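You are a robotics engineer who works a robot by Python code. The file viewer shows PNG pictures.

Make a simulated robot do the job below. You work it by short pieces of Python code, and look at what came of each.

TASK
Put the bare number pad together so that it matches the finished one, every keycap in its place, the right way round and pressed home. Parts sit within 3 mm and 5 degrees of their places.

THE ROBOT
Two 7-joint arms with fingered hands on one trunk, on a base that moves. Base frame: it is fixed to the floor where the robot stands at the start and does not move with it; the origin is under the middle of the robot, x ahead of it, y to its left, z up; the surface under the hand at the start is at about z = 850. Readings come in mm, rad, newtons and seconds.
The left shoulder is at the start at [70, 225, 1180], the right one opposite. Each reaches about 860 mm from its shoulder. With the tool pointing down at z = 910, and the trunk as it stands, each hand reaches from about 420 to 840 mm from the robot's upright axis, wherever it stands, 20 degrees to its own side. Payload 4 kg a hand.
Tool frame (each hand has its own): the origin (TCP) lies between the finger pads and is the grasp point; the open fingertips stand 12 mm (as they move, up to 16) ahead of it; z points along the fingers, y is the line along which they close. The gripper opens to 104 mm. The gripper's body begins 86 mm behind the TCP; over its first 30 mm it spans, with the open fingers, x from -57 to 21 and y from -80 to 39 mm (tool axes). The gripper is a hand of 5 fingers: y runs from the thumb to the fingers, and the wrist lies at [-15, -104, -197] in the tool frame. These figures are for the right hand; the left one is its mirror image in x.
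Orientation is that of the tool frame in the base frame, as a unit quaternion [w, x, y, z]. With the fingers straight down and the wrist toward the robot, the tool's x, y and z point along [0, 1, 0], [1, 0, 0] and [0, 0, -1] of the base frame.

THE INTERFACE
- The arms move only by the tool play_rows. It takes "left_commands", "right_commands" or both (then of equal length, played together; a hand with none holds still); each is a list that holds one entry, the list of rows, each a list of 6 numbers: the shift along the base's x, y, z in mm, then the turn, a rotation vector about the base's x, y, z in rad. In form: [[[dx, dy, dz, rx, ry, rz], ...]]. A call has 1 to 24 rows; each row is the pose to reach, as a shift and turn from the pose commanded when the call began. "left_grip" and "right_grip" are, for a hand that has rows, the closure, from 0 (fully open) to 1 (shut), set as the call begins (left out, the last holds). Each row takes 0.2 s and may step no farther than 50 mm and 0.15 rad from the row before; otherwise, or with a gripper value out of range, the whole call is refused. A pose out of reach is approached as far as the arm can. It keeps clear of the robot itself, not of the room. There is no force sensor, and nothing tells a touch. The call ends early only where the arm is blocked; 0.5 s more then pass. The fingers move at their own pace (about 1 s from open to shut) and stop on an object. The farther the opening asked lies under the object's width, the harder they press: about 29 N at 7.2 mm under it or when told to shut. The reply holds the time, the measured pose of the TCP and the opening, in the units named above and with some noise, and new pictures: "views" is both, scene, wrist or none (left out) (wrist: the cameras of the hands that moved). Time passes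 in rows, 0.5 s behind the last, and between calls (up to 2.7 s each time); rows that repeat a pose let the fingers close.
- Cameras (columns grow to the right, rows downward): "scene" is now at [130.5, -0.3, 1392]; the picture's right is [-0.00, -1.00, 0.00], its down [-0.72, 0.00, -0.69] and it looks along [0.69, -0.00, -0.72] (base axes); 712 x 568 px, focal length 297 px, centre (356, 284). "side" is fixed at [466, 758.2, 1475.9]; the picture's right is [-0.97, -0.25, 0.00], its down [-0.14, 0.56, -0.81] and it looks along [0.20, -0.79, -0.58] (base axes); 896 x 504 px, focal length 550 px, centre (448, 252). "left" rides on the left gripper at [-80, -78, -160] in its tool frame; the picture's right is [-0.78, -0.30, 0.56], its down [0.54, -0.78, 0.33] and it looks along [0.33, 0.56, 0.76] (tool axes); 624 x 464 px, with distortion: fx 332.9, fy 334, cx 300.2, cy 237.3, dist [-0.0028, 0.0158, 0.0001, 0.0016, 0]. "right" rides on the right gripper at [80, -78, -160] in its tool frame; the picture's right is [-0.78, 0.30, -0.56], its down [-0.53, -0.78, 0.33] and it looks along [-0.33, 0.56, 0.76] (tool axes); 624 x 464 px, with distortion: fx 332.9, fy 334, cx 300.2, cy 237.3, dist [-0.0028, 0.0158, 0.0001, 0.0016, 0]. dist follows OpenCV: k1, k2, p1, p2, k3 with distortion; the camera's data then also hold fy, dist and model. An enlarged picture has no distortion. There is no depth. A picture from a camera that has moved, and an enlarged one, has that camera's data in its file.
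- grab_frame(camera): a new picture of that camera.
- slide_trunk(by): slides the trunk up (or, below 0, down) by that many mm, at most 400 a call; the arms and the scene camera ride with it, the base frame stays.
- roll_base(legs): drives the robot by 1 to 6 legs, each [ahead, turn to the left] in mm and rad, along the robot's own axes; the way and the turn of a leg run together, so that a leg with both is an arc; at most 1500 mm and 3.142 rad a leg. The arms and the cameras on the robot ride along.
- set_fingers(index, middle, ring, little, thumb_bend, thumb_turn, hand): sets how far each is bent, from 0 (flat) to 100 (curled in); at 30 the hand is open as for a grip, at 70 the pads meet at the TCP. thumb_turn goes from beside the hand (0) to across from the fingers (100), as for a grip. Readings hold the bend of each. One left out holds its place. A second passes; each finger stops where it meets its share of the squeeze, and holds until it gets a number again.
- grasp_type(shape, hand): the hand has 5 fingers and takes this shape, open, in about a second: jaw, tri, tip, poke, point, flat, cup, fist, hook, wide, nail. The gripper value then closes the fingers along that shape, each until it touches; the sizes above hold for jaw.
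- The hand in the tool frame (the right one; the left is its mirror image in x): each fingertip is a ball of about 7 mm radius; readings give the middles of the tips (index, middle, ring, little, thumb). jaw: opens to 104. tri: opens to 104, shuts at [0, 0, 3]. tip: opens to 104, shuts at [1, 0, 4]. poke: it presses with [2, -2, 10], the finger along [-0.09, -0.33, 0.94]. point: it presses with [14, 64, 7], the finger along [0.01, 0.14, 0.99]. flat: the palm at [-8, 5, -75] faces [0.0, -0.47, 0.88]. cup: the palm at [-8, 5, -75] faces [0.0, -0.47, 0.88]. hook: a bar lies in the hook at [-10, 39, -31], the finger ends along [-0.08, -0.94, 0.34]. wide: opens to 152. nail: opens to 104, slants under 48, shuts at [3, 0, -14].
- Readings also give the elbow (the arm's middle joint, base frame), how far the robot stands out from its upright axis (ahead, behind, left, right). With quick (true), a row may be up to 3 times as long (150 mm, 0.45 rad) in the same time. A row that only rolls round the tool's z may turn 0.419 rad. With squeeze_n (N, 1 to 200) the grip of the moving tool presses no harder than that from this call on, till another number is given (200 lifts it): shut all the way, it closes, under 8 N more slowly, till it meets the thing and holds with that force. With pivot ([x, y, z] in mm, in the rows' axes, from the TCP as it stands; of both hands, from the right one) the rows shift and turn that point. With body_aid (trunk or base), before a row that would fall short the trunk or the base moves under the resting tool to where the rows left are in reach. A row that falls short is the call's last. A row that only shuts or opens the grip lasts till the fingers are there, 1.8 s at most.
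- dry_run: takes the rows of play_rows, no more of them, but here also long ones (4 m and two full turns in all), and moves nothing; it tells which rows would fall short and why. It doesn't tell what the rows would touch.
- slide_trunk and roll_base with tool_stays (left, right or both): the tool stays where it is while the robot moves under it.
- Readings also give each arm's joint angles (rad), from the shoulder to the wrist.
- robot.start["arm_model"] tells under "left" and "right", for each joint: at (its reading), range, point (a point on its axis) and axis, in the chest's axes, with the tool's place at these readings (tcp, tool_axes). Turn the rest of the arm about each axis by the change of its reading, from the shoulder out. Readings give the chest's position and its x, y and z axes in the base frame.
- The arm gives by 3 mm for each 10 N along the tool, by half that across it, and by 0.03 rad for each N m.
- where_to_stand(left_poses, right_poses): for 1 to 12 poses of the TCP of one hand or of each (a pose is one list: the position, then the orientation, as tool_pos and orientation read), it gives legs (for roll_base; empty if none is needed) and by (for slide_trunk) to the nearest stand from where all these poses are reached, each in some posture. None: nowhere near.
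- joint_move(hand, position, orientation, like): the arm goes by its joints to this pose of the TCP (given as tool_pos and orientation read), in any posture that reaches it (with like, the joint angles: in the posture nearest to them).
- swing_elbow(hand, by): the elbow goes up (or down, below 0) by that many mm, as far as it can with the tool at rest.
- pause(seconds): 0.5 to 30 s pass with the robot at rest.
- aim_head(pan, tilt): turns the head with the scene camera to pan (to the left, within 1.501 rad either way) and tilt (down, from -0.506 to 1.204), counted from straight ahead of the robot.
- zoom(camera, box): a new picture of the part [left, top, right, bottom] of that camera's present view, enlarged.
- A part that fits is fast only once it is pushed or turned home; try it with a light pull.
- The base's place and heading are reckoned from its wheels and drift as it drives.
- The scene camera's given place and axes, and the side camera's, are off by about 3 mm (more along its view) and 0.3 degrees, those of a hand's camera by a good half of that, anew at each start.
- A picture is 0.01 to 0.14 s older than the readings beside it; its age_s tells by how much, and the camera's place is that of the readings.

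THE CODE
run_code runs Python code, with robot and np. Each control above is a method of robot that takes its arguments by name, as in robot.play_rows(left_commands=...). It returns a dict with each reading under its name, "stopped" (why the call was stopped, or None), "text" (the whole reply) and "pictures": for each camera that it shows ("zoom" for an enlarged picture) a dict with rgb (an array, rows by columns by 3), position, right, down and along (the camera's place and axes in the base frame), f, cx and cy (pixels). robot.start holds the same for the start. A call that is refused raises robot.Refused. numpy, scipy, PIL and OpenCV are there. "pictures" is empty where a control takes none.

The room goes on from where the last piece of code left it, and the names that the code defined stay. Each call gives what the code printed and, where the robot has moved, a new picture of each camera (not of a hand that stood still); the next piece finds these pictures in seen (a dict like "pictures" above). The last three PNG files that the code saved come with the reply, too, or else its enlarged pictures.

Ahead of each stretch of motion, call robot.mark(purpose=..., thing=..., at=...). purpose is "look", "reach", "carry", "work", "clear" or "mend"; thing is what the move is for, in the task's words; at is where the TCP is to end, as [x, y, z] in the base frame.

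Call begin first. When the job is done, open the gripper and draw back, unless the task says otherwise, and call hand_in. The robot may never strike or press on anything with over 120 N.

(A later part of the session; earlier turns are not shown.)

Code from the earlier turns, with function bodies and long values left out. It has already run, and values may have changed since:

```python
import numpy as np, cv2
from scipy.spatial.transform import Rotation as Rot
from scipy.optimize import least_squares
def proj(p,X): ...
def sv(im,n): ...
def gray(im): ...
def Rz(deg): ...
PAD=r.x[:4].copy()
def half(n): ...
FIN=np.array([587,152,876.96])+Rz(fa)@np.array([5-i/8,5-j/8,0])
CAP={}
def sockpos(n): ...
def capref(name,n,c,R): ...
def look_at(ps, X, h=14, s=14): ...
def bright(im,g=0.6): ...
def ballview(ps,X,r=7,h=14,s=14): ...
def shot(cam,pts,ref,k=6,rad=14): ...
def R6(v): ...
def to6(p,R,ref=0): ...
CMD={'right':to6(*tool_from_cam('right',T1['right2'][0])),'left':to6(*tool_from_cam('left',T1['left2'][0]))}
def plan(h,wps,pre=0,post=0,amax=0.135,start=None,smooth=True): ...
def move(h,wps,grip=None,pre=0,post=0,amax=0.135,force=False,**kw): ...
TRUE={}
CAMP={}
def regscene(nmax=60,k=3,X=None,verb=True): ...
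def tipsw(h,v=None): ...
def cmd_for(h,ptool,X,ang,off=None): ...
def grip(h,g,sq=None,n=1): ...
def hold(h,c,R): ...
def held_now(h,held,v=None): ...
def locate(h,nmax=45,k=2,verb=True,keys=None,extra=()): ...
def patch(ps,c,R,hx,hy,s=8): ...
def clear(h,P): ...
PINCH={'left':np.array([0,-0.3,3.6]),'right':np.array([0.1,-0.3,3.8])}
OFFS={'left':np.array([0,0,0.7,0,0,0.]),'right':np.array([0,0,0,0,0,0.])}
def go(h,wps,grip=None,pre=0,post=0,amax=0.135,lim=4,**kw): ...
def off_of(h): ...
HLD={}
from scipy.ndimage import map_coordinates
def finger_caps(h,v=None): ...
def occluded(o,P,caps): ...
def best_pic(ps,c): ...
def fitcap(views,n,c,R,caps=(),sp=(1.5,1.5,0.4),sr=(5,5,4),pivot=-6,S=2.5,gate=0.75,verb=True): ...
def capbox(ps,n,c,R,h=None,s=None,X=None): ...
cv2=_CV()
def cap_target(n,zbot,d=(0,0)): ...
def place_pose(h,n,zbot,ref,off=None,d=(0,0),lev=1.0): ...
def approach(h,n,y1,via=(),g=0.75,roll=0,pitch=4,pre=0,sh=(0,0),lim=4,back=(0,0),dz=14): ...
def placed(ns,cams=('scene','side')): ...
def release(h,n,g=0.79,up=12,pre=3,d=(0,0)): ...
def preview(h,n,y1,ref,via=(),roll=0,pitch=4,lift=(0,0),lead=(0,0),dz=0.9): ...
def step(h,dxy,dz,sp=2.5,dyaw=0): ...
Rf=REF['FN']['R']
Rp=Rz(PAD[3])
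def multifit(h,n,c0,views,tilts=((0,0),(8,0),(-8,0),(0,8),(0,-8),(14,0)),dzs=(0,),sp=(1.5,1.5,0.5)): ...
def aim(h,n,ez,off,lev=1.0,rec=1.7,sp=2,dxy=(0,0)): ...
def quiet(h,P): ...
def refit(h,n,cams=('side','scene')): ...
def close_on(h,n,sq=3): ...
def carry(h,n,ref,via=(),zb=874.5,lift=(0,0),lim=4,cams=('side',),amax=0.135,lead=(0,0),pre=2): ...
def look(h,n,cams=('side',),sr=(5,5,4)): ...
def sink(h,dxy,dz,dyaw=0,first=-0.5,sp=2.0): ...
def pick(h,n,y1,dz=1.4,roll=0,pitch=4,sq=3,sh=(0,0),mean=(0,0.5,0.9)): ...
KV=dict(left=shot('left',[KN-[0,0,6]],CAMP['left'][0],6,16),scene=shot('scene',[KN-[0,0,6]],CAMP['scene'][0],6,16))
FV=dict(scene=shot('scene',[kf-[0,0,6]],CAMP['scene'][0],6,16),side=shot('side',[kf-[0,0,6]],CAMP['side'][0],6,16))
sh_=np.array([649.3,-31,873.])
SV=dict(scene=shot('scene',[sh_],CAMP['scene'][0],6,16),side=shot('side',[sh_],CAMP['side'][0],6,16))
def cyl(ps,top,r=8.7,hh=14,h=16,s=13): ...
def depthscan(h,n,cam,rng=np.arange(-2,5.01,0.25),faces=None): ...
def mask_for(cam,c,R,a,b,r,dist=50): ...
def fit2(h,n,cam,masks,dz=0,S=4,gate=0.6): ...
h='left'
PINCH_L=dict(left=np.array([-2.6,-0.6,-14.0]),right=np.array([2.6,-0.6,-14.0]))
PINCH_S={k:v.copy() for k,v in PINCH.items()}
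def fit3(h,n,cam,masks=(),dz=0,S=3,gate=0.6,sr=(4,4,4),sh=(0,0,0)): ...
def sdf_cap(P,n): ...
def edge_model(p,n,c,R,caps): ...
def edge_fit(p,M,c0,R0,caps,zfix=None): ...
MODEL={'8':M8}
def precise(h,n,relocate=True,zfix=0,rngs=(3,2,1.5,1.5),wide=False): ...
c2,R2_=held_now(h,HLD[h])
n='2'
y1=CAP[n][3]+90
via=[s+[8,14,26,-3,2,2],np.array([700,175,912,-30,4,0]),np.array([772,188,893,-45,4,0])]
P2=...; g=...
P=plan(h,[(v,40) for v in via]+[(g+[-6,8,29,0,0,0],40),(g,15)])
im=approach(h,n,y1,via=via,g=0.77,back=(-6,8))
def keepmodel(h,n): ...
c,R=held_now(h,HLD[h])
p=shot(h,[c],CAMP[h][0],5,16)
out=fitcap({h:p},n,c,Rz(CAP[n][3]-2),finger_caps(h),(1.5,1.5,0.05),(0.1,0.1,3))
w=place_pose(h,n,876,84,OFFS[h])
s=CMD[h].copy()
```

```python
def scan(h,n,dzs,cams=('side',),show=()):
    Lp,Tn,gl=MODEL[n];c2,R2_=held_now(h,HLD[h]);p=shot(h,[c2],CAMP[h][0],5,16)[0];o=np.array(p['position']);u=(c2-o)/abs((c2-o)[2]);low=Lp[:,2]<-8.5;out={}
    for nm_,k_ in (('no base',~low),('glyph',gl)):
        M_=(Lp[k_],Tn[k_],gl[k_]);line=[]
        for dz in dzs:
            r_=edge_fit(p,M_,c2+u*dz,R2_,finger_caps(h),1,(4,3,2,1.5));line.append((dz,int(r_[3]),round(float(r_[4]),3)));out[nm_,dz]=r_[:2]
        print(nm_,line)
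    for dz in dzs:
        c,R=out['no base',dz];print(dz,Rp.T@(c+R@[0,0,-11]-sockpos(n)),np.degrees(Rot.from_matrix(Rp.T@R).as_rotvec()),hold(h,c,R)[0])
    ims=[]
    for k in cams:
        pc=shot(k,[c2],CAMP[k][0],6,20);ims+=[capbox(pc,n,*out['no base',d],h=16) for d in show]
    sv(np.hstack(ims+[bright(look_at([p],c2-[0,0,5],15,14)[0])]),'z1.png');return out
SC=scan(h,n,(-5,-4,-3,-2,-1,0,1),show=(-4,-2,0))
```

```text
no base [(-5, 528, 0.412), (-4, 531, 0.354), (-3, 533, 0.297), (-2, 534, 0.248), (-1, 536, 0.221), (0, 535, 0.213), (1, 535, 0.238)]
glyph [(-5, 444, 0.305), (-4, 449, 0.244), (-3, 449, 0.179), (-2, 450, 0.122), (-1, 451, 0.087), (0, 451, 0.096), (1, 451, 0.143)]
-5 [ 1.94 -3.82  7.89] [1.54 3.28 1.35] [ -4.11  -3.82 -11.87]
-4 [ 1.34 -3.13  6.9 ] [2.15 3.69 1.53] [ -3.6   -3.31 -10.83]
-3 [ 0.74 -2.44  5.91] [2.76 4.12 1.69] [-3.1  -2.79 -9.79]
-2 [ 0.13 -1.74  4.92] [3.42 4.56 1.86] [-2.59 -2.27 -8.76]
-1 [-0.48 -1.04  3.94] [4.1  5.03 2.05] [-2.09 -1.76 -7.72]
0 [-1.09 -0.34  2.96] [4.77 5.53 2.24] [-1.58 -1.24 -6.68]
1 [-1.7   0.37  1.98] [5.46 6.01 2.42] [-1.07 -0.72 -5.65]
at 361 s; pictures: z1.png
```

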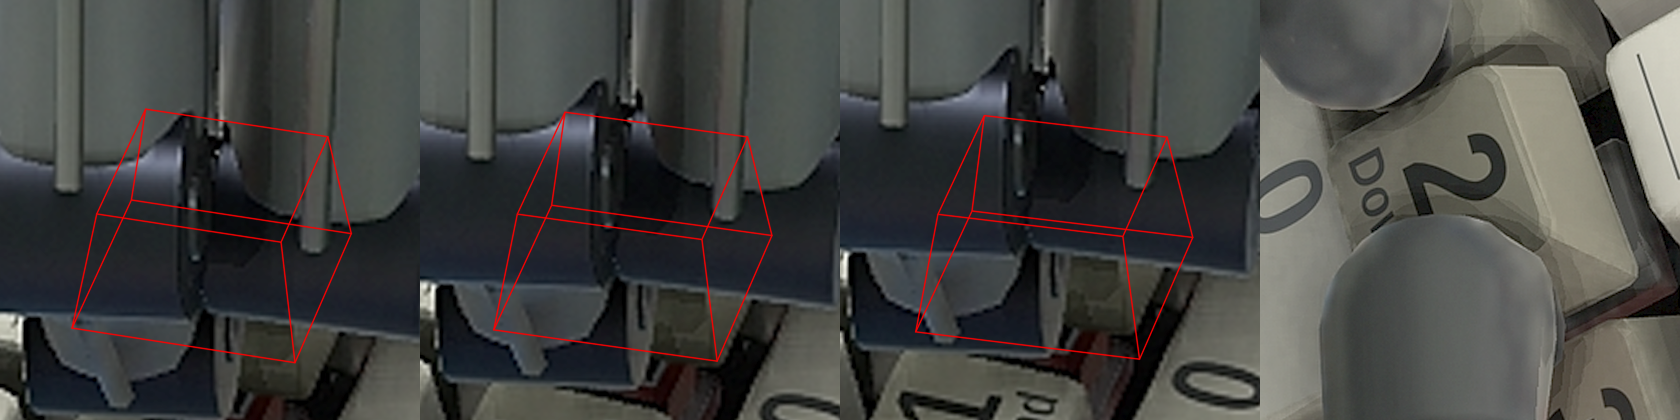

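```python
c,R=SC['no base',-2];o=np.array(CAMP[h][0]['position']);u=(c-o)/abs((c-o)[2]);HLD[h]=hold(h,c-u*0.1,R)
Lp,Tn,gl=MODEL[n];k_=Lp[:,2]>-8.5;MODEL[n]=(Lp[k_],Tn[k_],gl[k_])
w=aim(h,n,1.0,(0.2,0.2,1.8),lev=0.85);print(w-CMD[h])
move(h,[(w,1.4)],amax=0.04);e,ang=precise(h,n,zfix=1)
c2,R2_=held_now(h,HLD[h]);regscene(30,verb=False);sv(np.hstack([capbox(shot(k,[c2],CAMP[k][0],6,20),n,c2,R2_,h=16) for k in ('side','scene')]),'z2.png')
```

```text
[-0.24  0.51 -1.88 -1.4  -2.98 -3.83]
DRY 3 [0, 1, 2] left hand would fall short: row 2, 3 (row 2: the arm would meet the robot's body; short by 1.0 mm and 0.052 rad; another posture of the arm reaches the last pose; with body_aid the robot looks for a place from which the rows are in reach)
Traceback (most recent call last):
  File "code199", line 4, in <module>
    move(h,[(w,1.4)],amax=0.04);e,ang=precise(h,n,zfix=1)
    ~~~~^^^^^^^^^^^^^^^^^^^^^^^
  File "code25", line 50, in move
    return play({h:plan(h,wps,pre,post,amax)},{} if grip is None else {h:grip},force,**kw)
  File "code25", line 38, in play
    if not check(h,P): raise RuntimeError('not in reach')
                       ^^^^^^^^^^^^^^^^^^^^^^^^^^^^^^^^^^
RuntimeError: not in reach
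at 361 s; pictures: scene, side
```

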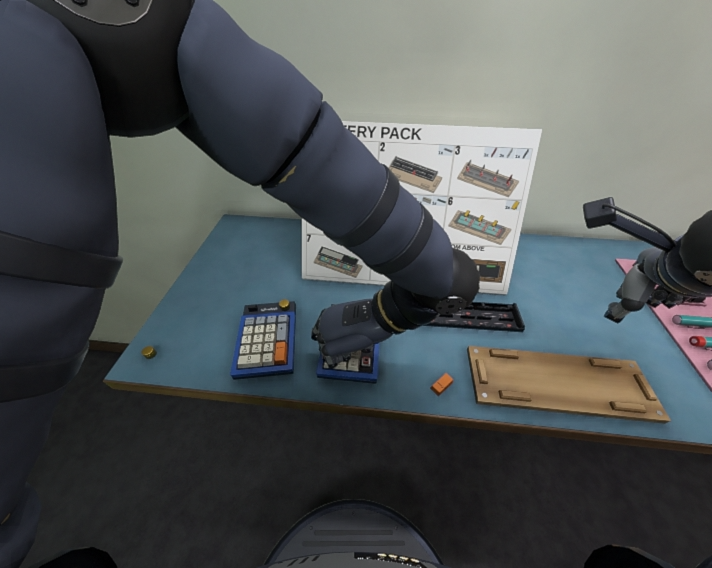

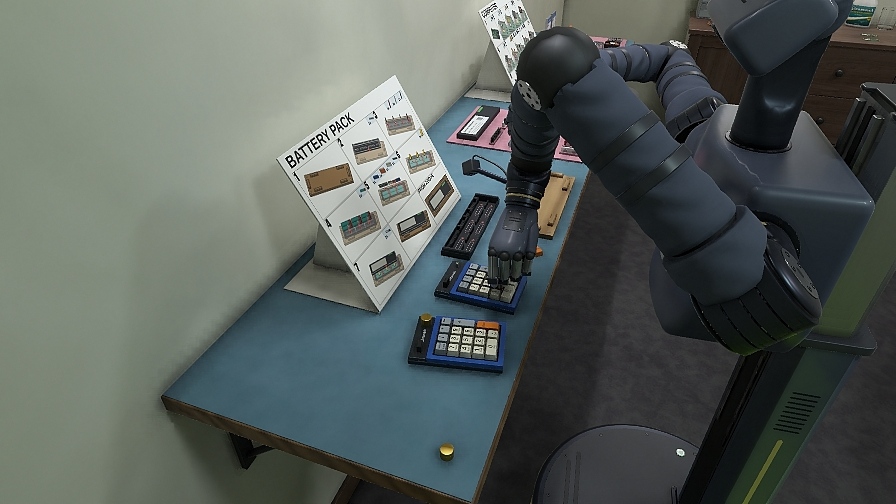

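```python
def aim(h,n,ez,off,lev=1.0,rec=1.7,dxy=(0,0)):
    c,R=held_now(h,HLD[h]);v=TRUE[h];Rp=Rz(PAD[3]);tipp=c+R@[0,0,-11+rec]
    Q=Rot.from_rotvec(Rp@(-np.array(lev)*Rot.from_matrix(Rp.T@R).as_rotvec())).as_matrix();X=sockpos(n)+Rp@[*dxy,0]+[0,0,ez+rec]
    return to6(X+Q@(v[:3]-tipp),Q@R6(v),v[3])-np.array([*off,*off_of(h)[3:]])
w=aim(h,n,1.0,(0.2,0.2,1.8),lev=(0.9,0.15,1.0));print(w-CMD[h],quiet(h,plan(h,[(w,1.4),(w-[0,0,6,0,0,0],2)])))
move(h,[(w,1.4)],amax=0.04);e,ang=precise(h,n,zfix=1)
c2,R2_=held_now(h,HLD[h]);regscene(30,verb=False);sv(np.hstack([capbox(shot(k,[c2],CAMP[k][0],6,20),n,c2,R2_,h=16) for k in ('side','scene')]),'z2.png')
```

```text
[-0.2   0.52 -1.78 -1.83 -3.08 -0.64] ok
left n 2 cmd [562.12  19.78 872.6   84.07   0.98  -0.74] read-cmd [-1.52  0.42  5.2   0.21 -0.14  0.09] w 9.5 tips [-3.4, 11.4, -13.2] [-2.3, -15.4, -15.0] chest z 1086.3
left true [562.64  19.76 876.5   83.9    0.91  -0.64] true-cmd [ 0.51 -0.02  3.9  -0.17 -0.07  0.1 ]
n 551 474 rms 0.26 stem [ 0.19 -0.19  3.09] ang [ 0.2   4.38 -0.03] held [-2.64 -2.33 -8.85] balls [array([ 1.74, 13.43, 18.64]), array([  0.61, -13.39,  20.  ])]
at 362 s; pictures: scene, left, side, z1.png, z2.png
```

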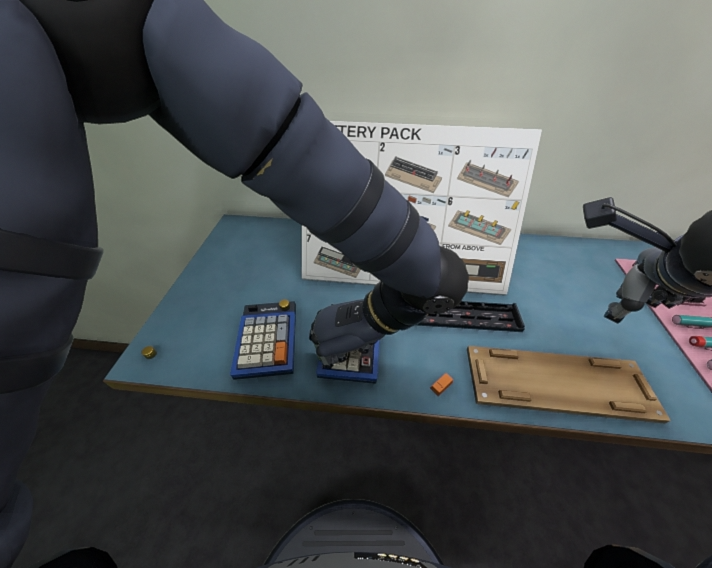

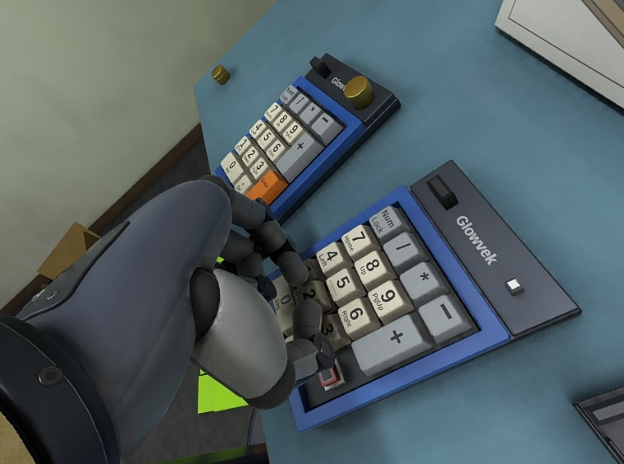

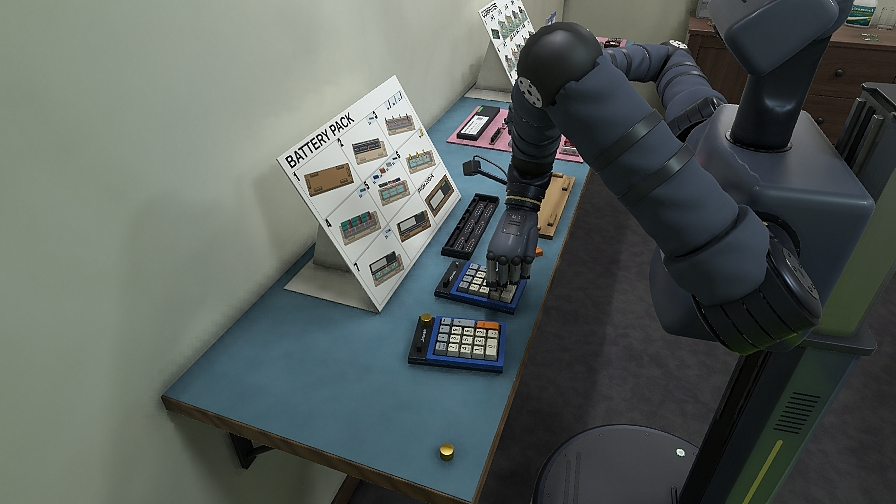

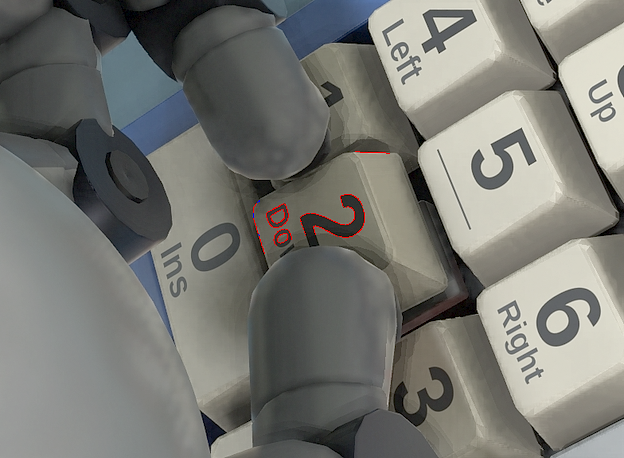

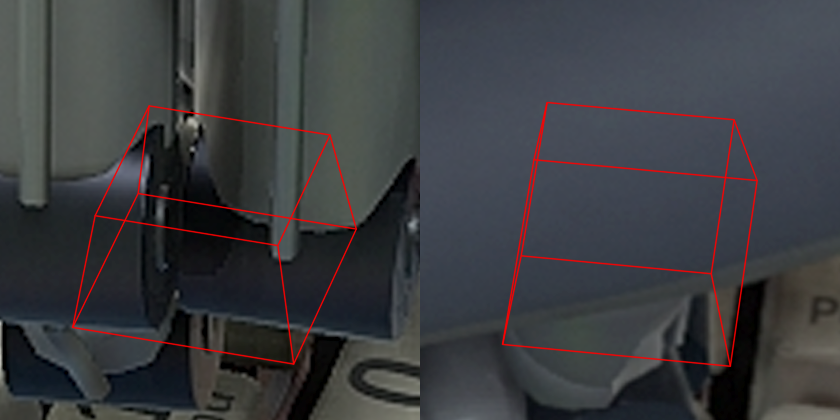

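```python
step(h,(-0.35,0.0),-3.3,1.7);e,ang=precise(h,n,zfix=1)
c2,R2_=held_now(h,HLD[h]);regscene(30,verb=False);sv(np.hstack([capbox(shot(k,[c2],CAMP[k][0],6,20),n,c2,R2_,h=16) for k in ('side','scene')]),'z2.png')
```

```text
left n 2 cmd [561.78  19.82 869.3   84.07   0.98  -0.74] read-cmd [-1.68  1.78  3.5   0.21 -0.14  0.09] w 9.5 tips [-3.4, 11.4, -13.2] [-2.3, -15.4, -15.0] chest z 1086.3
left true [562.03  20.57 872.66  83.92   0.94  -0.63] true-cmd [ 0.26  0.75  3.36 -0.15 -0.03  0.1 ]
n 551 472 rms 0.269 stem [-0.52  0.57 -0.78] ang [0.22 4.42 0.  ] held [-2.63 -2.31 -8.82] balls [array([ 1.05, 14.16, 14.8 ]), array([ -0.07, -12.66,  16.15])]
at 363 s; pictures: scene, left, side, z1.png, z2.png
```

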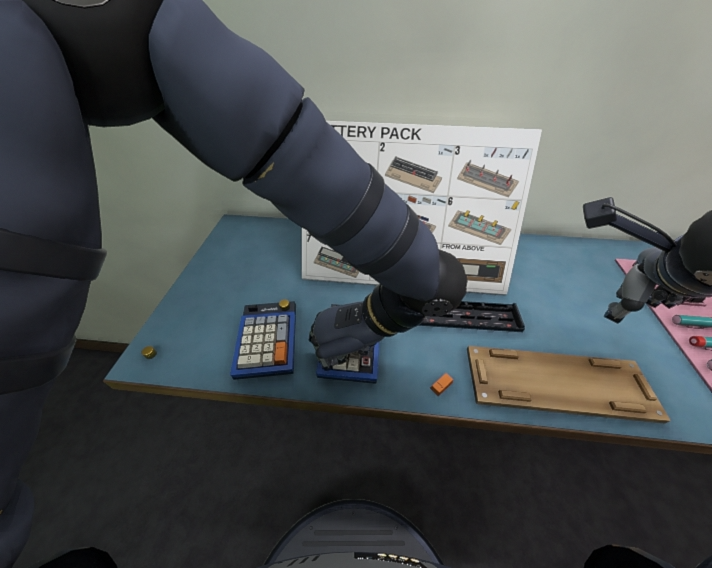

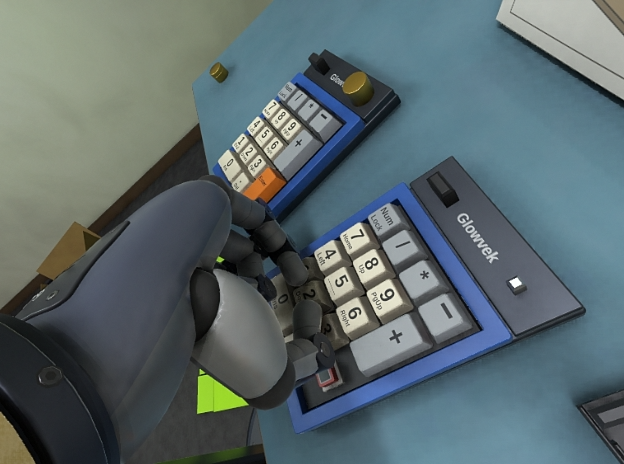

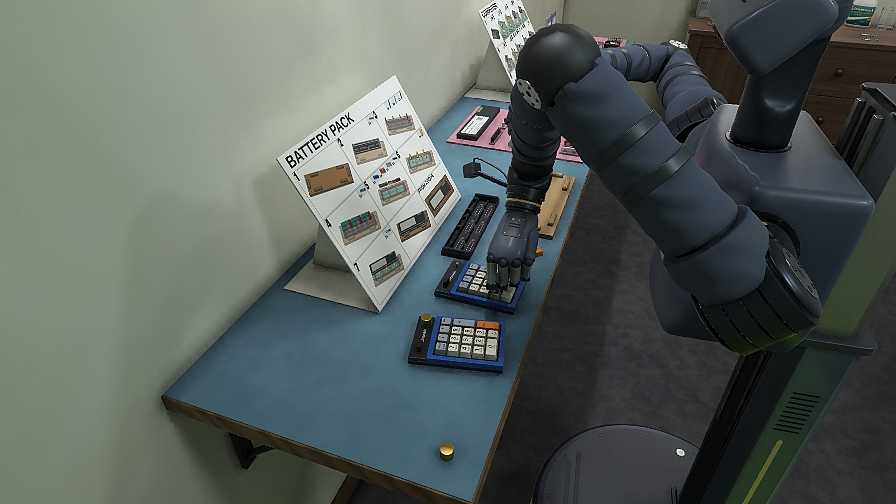

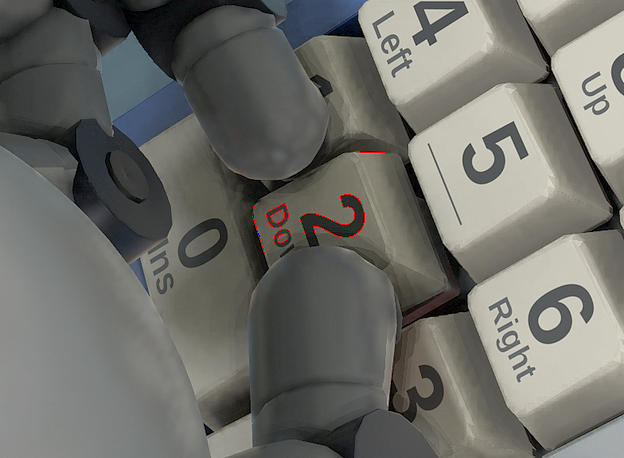

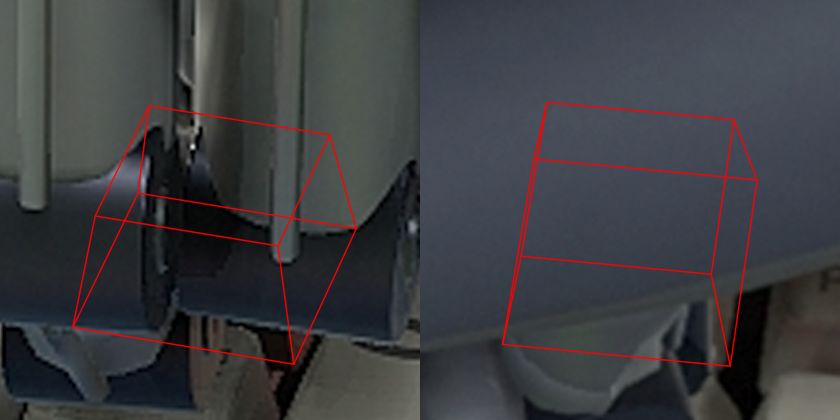

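```python
sink(h,(0.35,-0.55),-2.5,first=-0.4,sp=2.2);e,ang=precise(h,n,zfix=1)
```

```text
left n 2 cmd [562.07  19.23 866.8   84.07   0.98  -0.74] read-cmd [-1.57  1.07  4.8   0.21 -0.14  0.09] w 9.5 tips [-3.4, 11.4, -13.2] [-2.3, -15.4, -15.0] chest z 1085.4
left true [562.24  19.77 870.67  83.92   0.94  -0.63] true-cmd [ 0.18  0.54  3.87 -0.14 -0.04  0.11]
n 523 465 rms 0.23 stem [ 0.37 -0.41 -2.81] ang [-0.77  0.33 -0.47] held [-2.44 -2.33 -8.82] balls [array([ 1.34, 13.4 , 12.81]), array([  0.22, -13.43,  14.16])]
at 363 s; pictures: scene, side, z1.png
```

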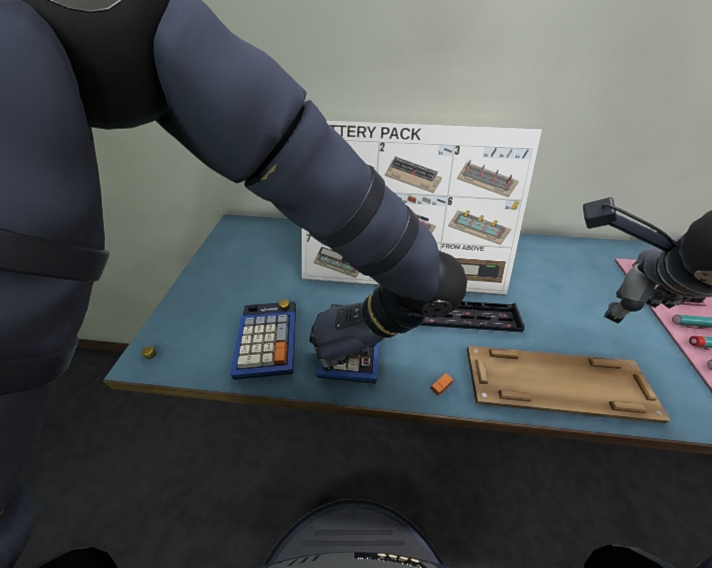

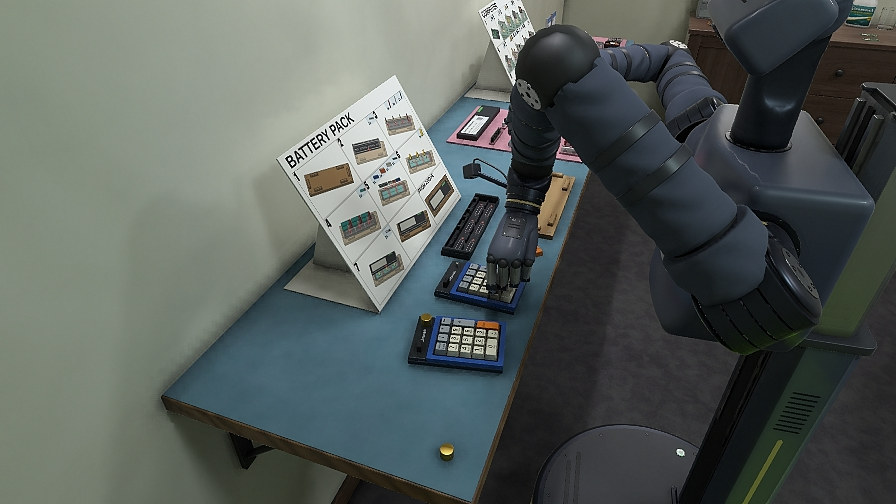

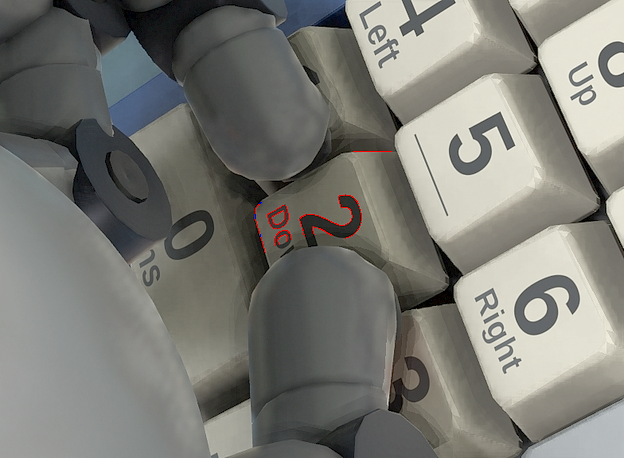

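```python
KG=dict(r=8.9,H=14.0,ch=0.6)
def knob_pts(c,R,o):
    r,H,ch=KG['r'],KG['H'],KG['ch'];oc=R.T@(o-c);a0=np.arctan2(oc[1],oc[0]);el=np.arctan2(oc[2],np.hypot(*oc[:2]));P=[];T=[]
    for a in a0+np.pi+np.linspace(-1.35,1.35,36): P.append([(r-0.3*ch)*np.cos(a),(r-0.3*ch)*np.sin(a),-0.3*ch]);T.append([-np.sin(a),np.cos(a),0])
    for a in a0+np.linspace(-1.35,1.35,36): P.append([(r-0.3*ch)*np.cos(a),(r-0.3*ch)*np.sin(a),-H+0.3*ch]);T.append([-np.sin(a),np.cos(a),0])
    da=np.arccos(min(1,r/np.hypot(*oc[:2])))
    for sg in (1,-1):
        for z in np.linspace(-2,-H+2,12): P.append([r*np.cos(a0+sg*da),r*np.sin(a0+sg*da),z]);T.append([0,0,-sg])
    return np.array(P),np.array(T)
def goldness(rgb):
    x=rgb.astype(np.float32);return (x[...,0]+x[...,1]*0.3-1.3*x[...,2])/(x.sum(-1)+30)*300
def knob_fit(V,c,R=np.eye(3),caps=(),sp=(3,3,3),sr=(0.01,0.01),free=False,rngs=(2.5,1.5,0.8,0.6),verb=True):
    c0=np.array(c,float);R0=R.copy();x=np.zeros(7);sig=np.array([*sp,*sr,*((0.5,0.8) if free else (1e-3,1e-3))]);K0=dict(KG)
    def pose(x):
        KG['r']=K0['r']+x[5];KG['H']=K0['H']+x[6];return c0+x[:3],Rot.from_rotvec(np.radians([x[3],x[4],0])).as_matrix()@R0
    U=[]
    for k,ps in V.items():
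        p=best_pic(ps,c0);ppm=p['f']/np.linalg.norm(c0-p['position']);U.append(dict(k=k,p=p,ppm=ppm,g=cv2.GaussianBlur(goldness(p['rgb']),(0,0),max(0.7,ppm*0.1))))
    for rng in rngs:
        c,R=pose(x)
        for u in U:
            p=u['p'];o=np.array(p['position']);P,T=knob_pts(c,R,o);Pw=P@R.T+c;uv=proj(p,Pw);d=proj(p,Pw+T@R.T*0.3)-uv;nn=np.c_[d[:,1],-d[:,0]]/np.linalg.norm(d,axis=1)[:,None];nn*=np.sign(((uv-proj(p,c+R@[0,0,-7]))*nn).sum(1))[:,None]
            ss=np.arange(-rng,rng+1e-6,0.05);Q=uv[:,None]+nn[:,None]*(ss*u['ppm'])[None,:,None];gr=-np.gradient(map_coordinates(u['g'],[Q[...,1],Q[...,0]],order=1,mode='nearest'),axis=1)/0.05;j=gr.argmax(1)
            u['ok']=(j>0)&(j<len(ss)-1)&(gr.max(1)>12)&~occluded(o,Pw,caps);u['Q']=Q[np.arange(len(j)),j];u['nn']=nn
        def f(x):
            c,R=pose(x);out=[x/sig*0.15]
            for u in U:
                P,_=knob_pts(c,R,np.array(u['p']['position']));u['res']=((proj(u['p'],P@R.T+c)-u['Q'])*u['nn']).sum(1)/u['ppm'];e=u['res'][u['ok']];out.append(np.sign(e)*0.15*np.sqrt(np.log1p((e/0.15)**2)))
            return np.concatenate(out)
        x=least_squares(f,x,x_scale=np.maximum(sig,0.05),method='lm').x
    f(x);c,R=pose(x)
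    if verb: print('knob',c,'tilt',np.degrees(Rot.from_matrix(R).as_rotvec())[:2],KG,[(u['k'],int(u['ok'].sum()),int((np.abs(u['res'][u['ok']])<0.15).sum())) for u in U])
    ims=[]
    for u in U:
        X=c+R@[0,0,-7];im,Rv=look_at([u['p']],X,16,13);im=bright(im);o=np.array(u['p']['position']);Pw=knob_pts(c,R,o)[0]@R.T+c;d=Pw-o;t=((X-o)@Rv[:,2])/(d@Rv[:,2]);Y=o+d*t[:,None]-X
        for a,b,k in zip((16-Y@Rv[:,1])*13,(16-Y@Rv[:,0])*13,u['ok']): cv2.circle(im,(int(a),int(b)),1,(255,0,0) if k else (0,0,255),-1)
        ims.append(im)
    if not free: KG.update(K0)
    return c,R,np.hstack(ims)
cF,_,i1=knob_fit(FV,[662.2,129.2,879],free=True)
cK,_,i2=knob_fit({k:KV[k] for k in('left','left2','scene')},[572.5,344.8,848+KG['H']],sp=(3,3,0.3))
sv(np.vstack([np.pad(i1,((0,0),(0,416),(0,0))),i2]),'z1.png');print(Rf.T@(cF-FIN))
```

```text
knob [661.95 128.97 879.48] tilt [0. 0.] {'r': np.float64(8.732736806741014), 'H': np.float64(14.473557862814692), 'ch': 0.6} [('scene', 96, 73), ('side', 93, 64)]
knob [572.57 345.2  863.52] tilt [ 0. -0.] {'r': np.float64(8.732840553614498), 'H': np.float64(14.47351165379886), 'ch': 0.6} [('left', 96, 76), ('left2', 94, 51), ('scene', 95, 60)]
[ 70.72 -29.74   2.52]
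at 363 s; pictures: z1.png
```

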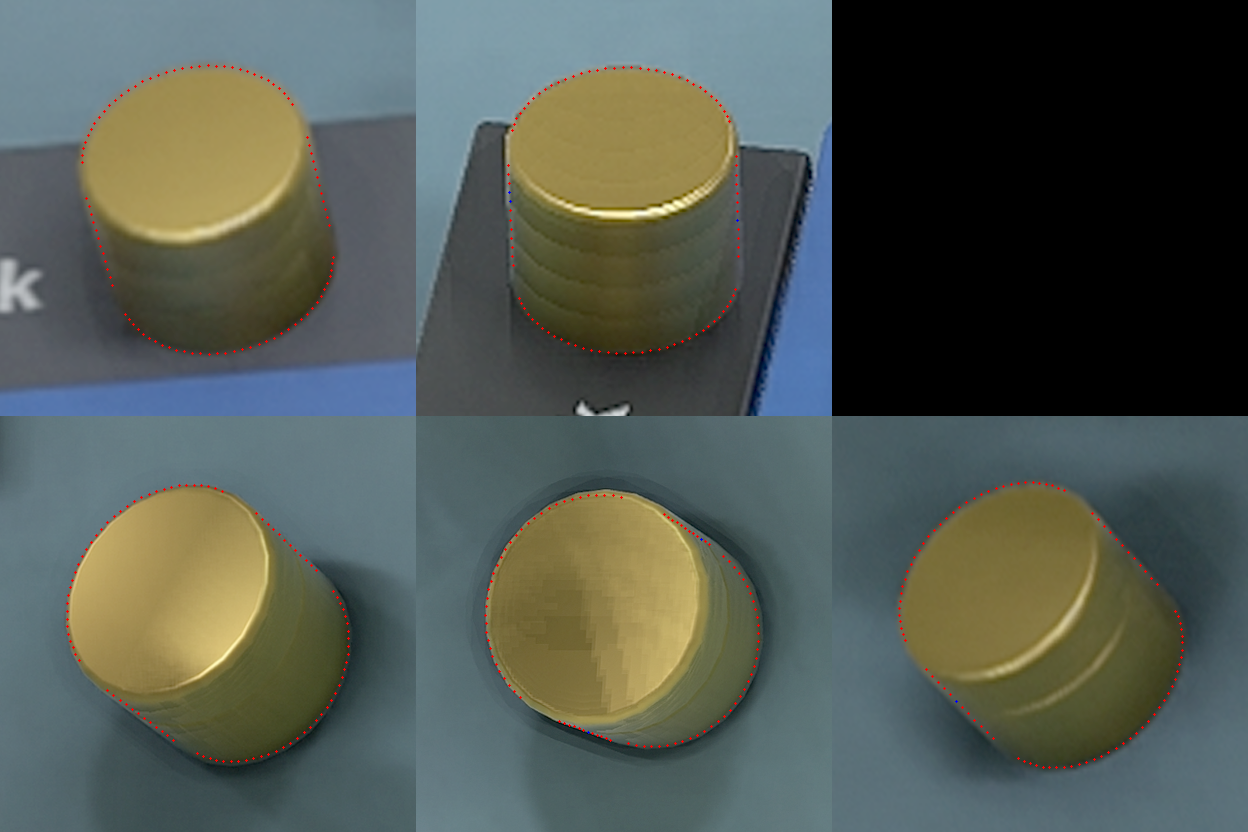

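```python
locate(h,verb=True);regscene(40,verb=True)
S3={k:shot(k,[sh_],CAMP[k][0],6,14) for k in('left','scene','side')}
ims=[];X0=np.array([649.3,-31,875.]);obs=[]
for k,ps in S3.items():
    im=patch(ps,X0,Rp,8,8,25);g=gray(im);g=cv2.GaussianBlur(g,(0,0),2);ctr=g[170:230,170:230];val=np.median(ctr);m=(np.abs(g-val)<0.09*val+4).astype(np.uint8);nl,lab=cv2.connectedComponents(m);mm=lab==lab[200,200]
    yy,xx=np.nonzero(mm);cy_,cx_=(yy.min()+yy.max())/2,(xx.min()+xx.max())/2;Y=X0+Rp@[8-(cy_+.5)/25,8-(cx_+.5)/25,0];obs.append((np.array(ps[0]['position']),Y));print(k,Y,(yy.max()-yy.min())/25,(xx.max()-xx.min())/25)
    im=bright(im).copy();cv2.rectangle(im,(xx.min(),yy.min()),(xx.max(),yy.max()),(255,0,0),1);ims.append(im)
sv(np.hstack(ims),'z1.png')
def tri_pts(obs):
    A_=np.zeros((3,3));b=np.zeros(3)
    for o,Y in obs: d=(Y-o)/np.linalg.norm(Y-o);M_=np.eye(3)-np.outer(d,d);A_+=M_;b+=M_@o
    X=np.linalg.solve(A_,b);return X,[round(float(np.linalg.norm(np.cross(X-o,(Y-o)/np.linalg.norm(Y-o)))),2) for o,Y in obs]
SH,er=tri_pts(obs);print(SH,er,Rp.T@(SH-PAD[:3]))
```

```text
reg n=26 in=26 med=0.03 [-1.29 -1.35 -1.12] [ 0.04  0.14 -0.25] out: []
left true [562.24  19.77 870.67  83.92   0.94  -0.63] true-cmd [ 0.18  0.53  3.87 -0.14 -0.04  0.11]
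reg n=19 in=19 med=0.03 [-0.92 -2.18  2.32] [-0.21  0.23 -0.09] out: []
left [648.83 -31.59 875.  ] 3.0 3.0
scene [649.24 -31.6  875.  ] 15.96 6.04
side [649.3 -31.  875. ] 15.96 15.96
[649.2  -31.52 874.76] [0.34, 0.2, 0.23] [ 70.99 -30.07   3.48]
at 363 s; pictures: z1.png
```

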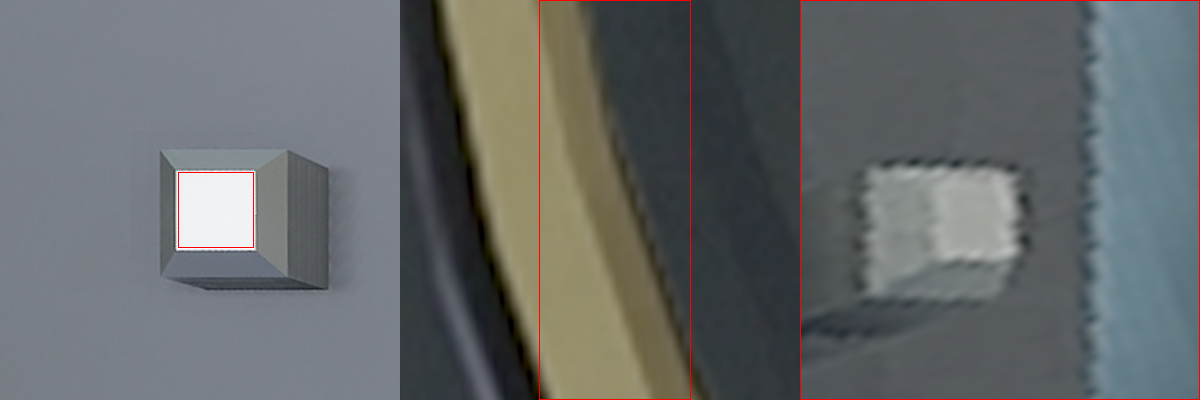

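```python
im=patch(SV['scene'],X0,Rp,8,8,25);sv(bright(im),'z1.png')
obs=[obs[0],(np.array(S3['side'][0]['position']),X0+Rp@[-0.58,0.9,0])]
SH,er=tri_pts(obs);print(SH,er,Rp.T@(SH-PAD[:3]));o=np.array(SV['scene'][0]['position']);Y=o+(SH-o)*(875-o[2])/(SH[2]-o[2]);q=Rp.T@(Y-X0);print('expected in scene patch (col,row)',(8-q[1])*25,(8-q[0])*25)
```

```text
[649.04 -31.34 874.  ] [0.09, 0.09] [ 70.81 -29.91   2.72]
expected in scene patch (col,row) 209.5677364753321 225.89698573606657
at 363 s; pictures: z1.png
```

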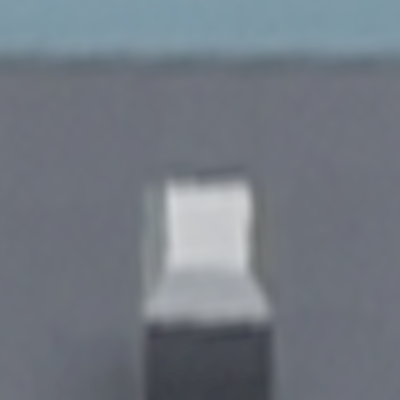

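```python
import inspect
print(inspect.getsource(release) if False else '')
r=release('left','2',0.82)
print(CMD['left'],TRUE['left'])
regscene()
print(placed('2',('scene',)))
```

```text
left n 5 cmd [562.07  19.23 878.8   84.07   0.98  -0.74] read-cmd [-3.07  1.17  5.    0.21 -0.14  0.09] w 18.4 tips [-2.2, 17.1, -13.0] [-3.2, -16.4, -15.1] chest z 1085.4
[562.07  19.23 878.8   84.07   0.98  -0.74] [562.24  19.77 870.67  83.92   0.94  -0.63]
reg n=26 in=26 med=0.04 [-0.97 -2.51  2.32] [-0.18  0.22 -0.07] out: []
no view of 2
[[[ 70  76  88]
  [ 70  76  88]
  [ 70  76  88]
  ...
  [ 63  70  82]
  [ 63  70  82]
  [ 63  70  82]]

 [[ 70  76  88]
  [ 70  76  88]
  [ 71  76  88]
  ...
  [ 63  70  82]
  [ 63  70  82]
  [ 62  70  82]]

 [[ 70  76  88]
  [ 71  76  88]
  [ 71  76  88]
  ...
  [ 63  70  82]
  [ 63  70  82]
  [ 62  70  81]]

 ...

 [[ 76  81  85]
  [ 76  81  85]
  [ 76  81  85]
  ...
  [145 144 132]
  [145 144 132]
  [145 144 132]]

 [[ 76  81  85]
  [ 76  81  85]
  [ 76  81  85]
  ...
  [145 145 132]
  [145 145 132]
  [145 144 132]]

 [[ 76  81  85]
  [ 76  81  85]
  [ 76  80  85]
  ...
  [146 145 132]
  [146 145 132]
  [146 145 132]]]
at 365 s; pictures: scene, left, side, 2528_zoom.png, 2530_zoom.png, 2532_zoom.png
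```

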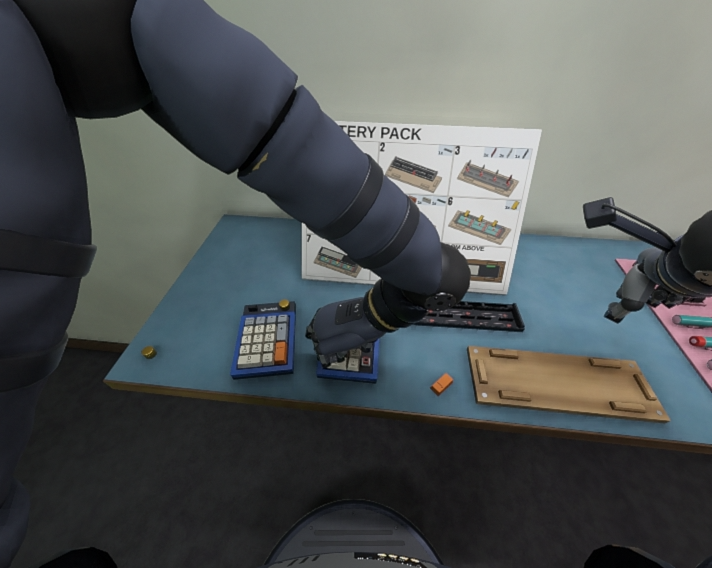

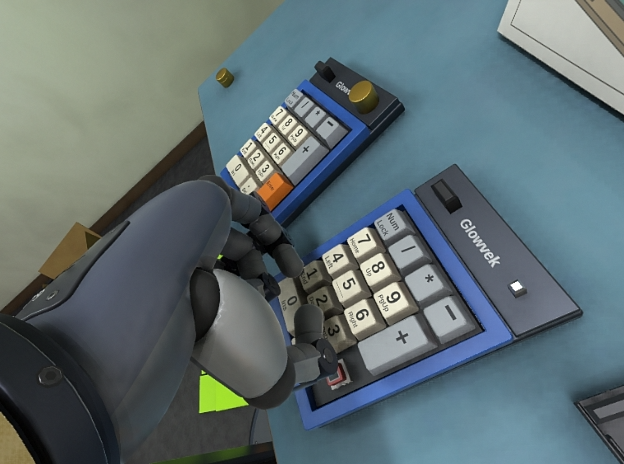

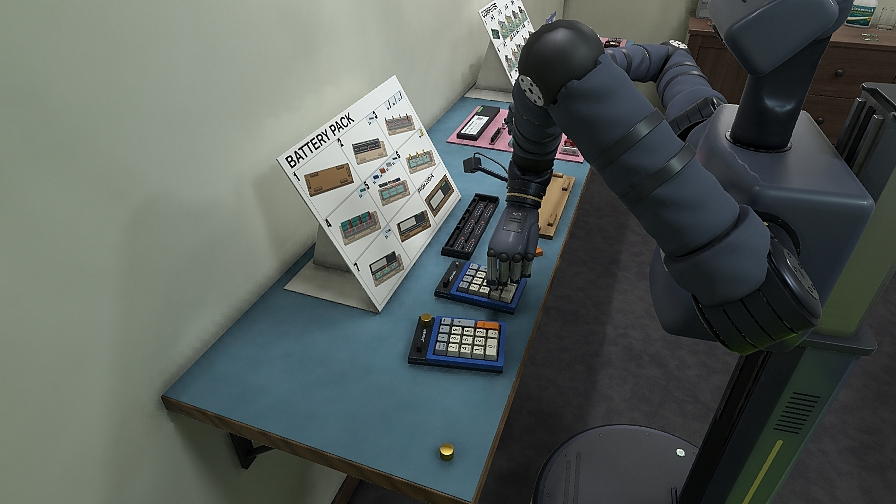

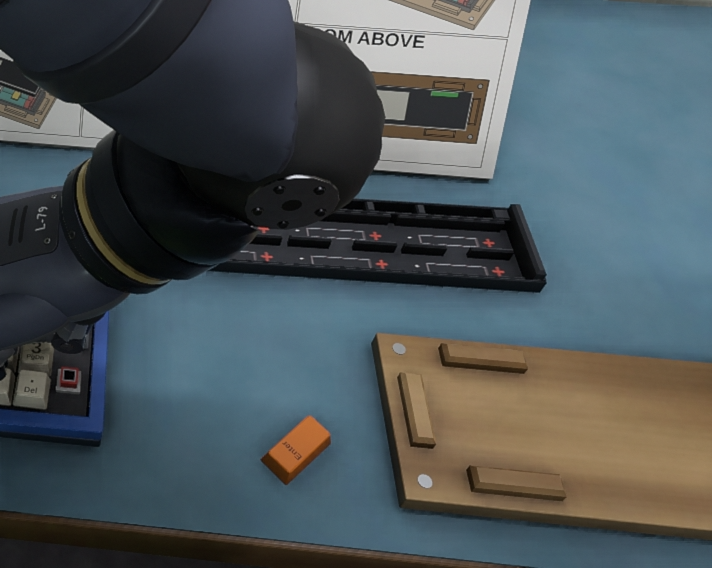

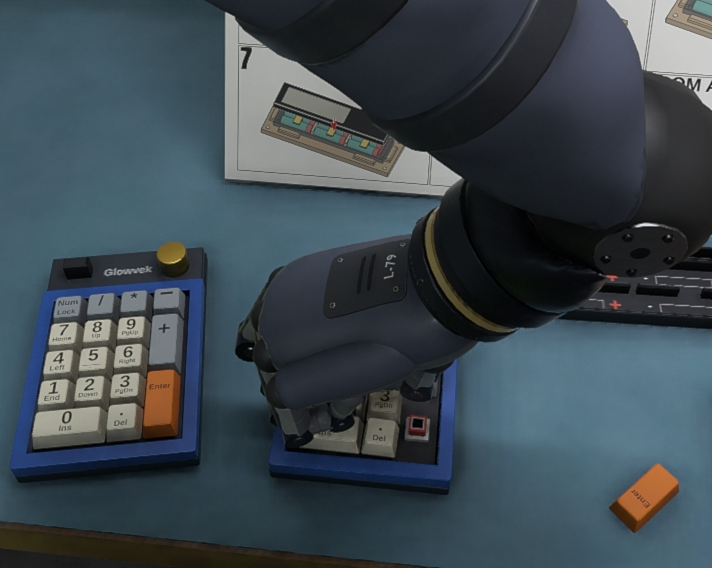

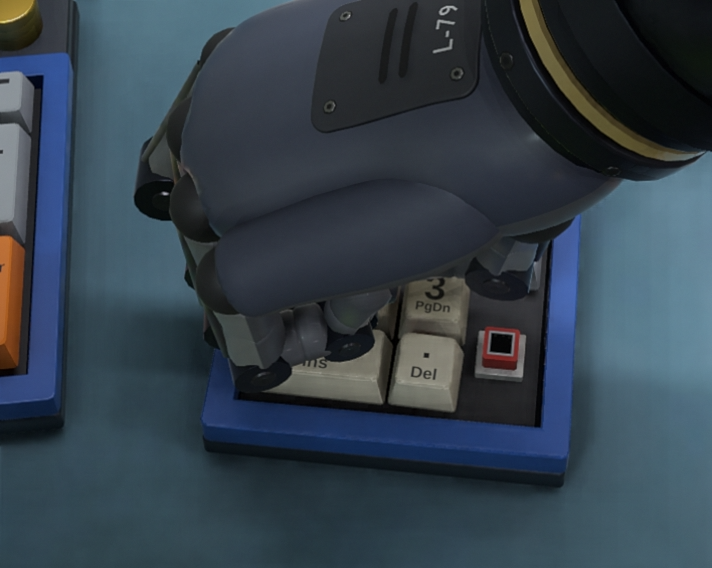

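```python
locate('left')
im=placed('2',('left',))
sv(im,'z1.png')
import inspect
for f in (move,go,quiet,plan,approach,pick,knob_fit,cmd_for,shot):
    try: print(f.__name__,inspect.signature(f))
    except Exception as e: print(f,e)
print(cK,KG if np.size(KG)<20 else type(KG))
print(PINCH['left'],PINCH_S['left'],PINCH_L['left'])
print(CMD,TRUE,OFFS)
```

```text
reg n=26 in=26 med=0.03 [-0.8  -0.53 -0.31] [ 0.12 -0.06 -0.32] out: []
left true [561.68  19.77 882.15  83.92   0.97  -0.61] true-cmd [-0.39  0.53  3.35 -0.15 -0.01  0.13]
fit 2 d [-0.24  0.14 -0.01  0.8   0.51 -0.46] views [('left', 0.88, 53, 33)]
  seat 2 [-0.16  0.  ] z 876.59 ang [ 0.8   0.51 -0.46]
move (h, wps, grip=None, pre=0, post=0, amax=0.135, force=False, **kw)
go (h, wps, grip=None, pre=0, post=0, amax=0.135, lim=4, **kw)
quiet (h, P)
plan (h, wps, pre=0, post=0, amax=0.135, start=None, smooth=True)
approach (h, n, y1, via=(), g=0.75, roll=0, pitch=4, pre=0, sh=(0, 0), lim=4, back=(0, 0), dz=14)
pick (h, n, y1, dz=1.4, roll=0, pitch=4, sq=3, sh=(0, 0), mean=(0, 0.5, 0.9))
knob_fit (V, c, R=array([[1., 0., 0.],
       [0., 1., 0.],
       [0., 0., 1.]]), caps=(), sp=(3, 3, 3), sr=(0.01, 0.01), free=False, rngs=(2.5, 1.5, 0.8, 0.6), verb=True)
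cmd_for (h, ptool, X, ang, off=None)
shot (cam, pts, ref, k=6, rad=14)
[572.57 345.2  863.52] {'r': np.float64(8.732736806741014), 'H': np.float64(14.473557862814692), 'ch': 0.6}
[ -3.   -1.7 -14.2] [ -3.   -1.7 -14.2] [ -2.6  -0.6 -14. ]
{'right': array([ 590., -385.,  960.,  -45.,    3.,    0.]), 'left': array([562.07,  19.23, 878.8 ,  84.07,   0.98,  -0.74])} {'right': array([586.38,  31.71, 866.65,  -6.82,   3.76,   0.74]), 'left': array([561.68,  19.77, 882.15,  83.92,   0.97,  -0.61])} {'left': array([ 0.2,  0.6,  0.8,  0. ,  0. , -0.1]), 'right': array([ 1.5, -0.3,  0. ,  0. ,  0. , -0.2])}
at 365 s; pictures: z1.png
```

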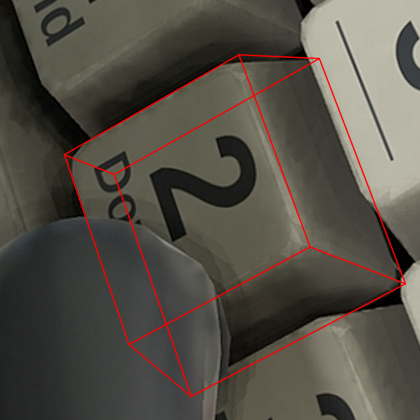

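```python
capref('K2','2',cap_target('2',865.5),Rp)
Xg=np.array([cK[0],cK[1],860.0])
pk=cmd_for('left',PINCH['left'],Xg+[0,0,14],[-96,2,0])
print(pk)
w=[([562,22,897,80,1,0],14),([640,150,912,-10,2,0],40),([592,305,900,-85,2,0],40),(list(pk),14)]
P=plan('left',w)
print(len(P)); print(np.round(P,1))
print(quiet('left',P))
print(tipsw('left'))
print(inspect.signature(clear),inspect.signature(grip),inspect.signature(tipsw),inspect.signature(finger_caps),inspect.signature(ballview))
```

```text
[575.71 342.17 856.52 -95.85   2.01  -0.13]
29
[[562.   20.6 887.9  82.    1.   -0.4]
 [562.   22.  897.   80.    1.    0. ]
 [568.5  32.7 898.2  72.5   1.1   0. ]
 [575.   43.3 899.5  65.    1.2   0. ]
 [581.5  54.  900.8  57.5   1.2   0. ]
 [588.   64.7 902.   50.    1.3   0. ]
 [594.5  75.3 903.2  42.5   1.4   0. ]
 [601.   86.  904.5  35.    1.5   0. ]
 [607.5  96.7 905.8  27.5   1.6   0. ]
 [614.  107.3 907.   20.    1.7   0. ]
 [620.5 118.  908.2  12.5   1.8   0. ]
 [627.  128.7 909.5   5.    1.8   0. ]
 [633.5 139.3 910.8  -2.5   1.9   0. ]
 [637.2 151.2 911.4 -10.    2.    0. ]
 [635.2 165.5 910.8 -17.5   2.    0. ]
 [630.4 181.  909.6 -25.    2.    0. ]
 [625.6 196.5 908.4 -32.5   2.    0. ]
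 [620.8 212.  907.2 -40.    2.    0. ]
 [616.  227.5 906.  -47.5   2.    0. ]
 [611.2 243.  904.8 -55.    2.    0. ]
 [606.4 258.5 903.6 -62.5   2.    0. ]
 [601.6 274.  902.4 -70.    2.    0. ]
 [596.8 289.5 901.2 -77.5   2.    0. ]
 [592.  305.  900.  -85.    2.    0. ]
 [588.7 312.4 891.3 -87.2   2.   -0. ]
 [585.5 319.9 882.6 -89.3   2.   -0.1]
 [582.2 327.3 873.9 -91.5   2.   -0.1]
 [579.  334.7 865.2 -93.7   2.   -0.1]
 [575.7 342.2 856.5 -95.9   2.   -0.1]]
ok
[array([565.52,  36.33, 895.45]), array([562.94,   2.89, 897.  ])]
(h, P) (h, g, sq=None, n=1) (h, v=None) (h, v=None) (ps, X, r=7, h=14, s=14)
at 365 s; pictures: scene, side
```

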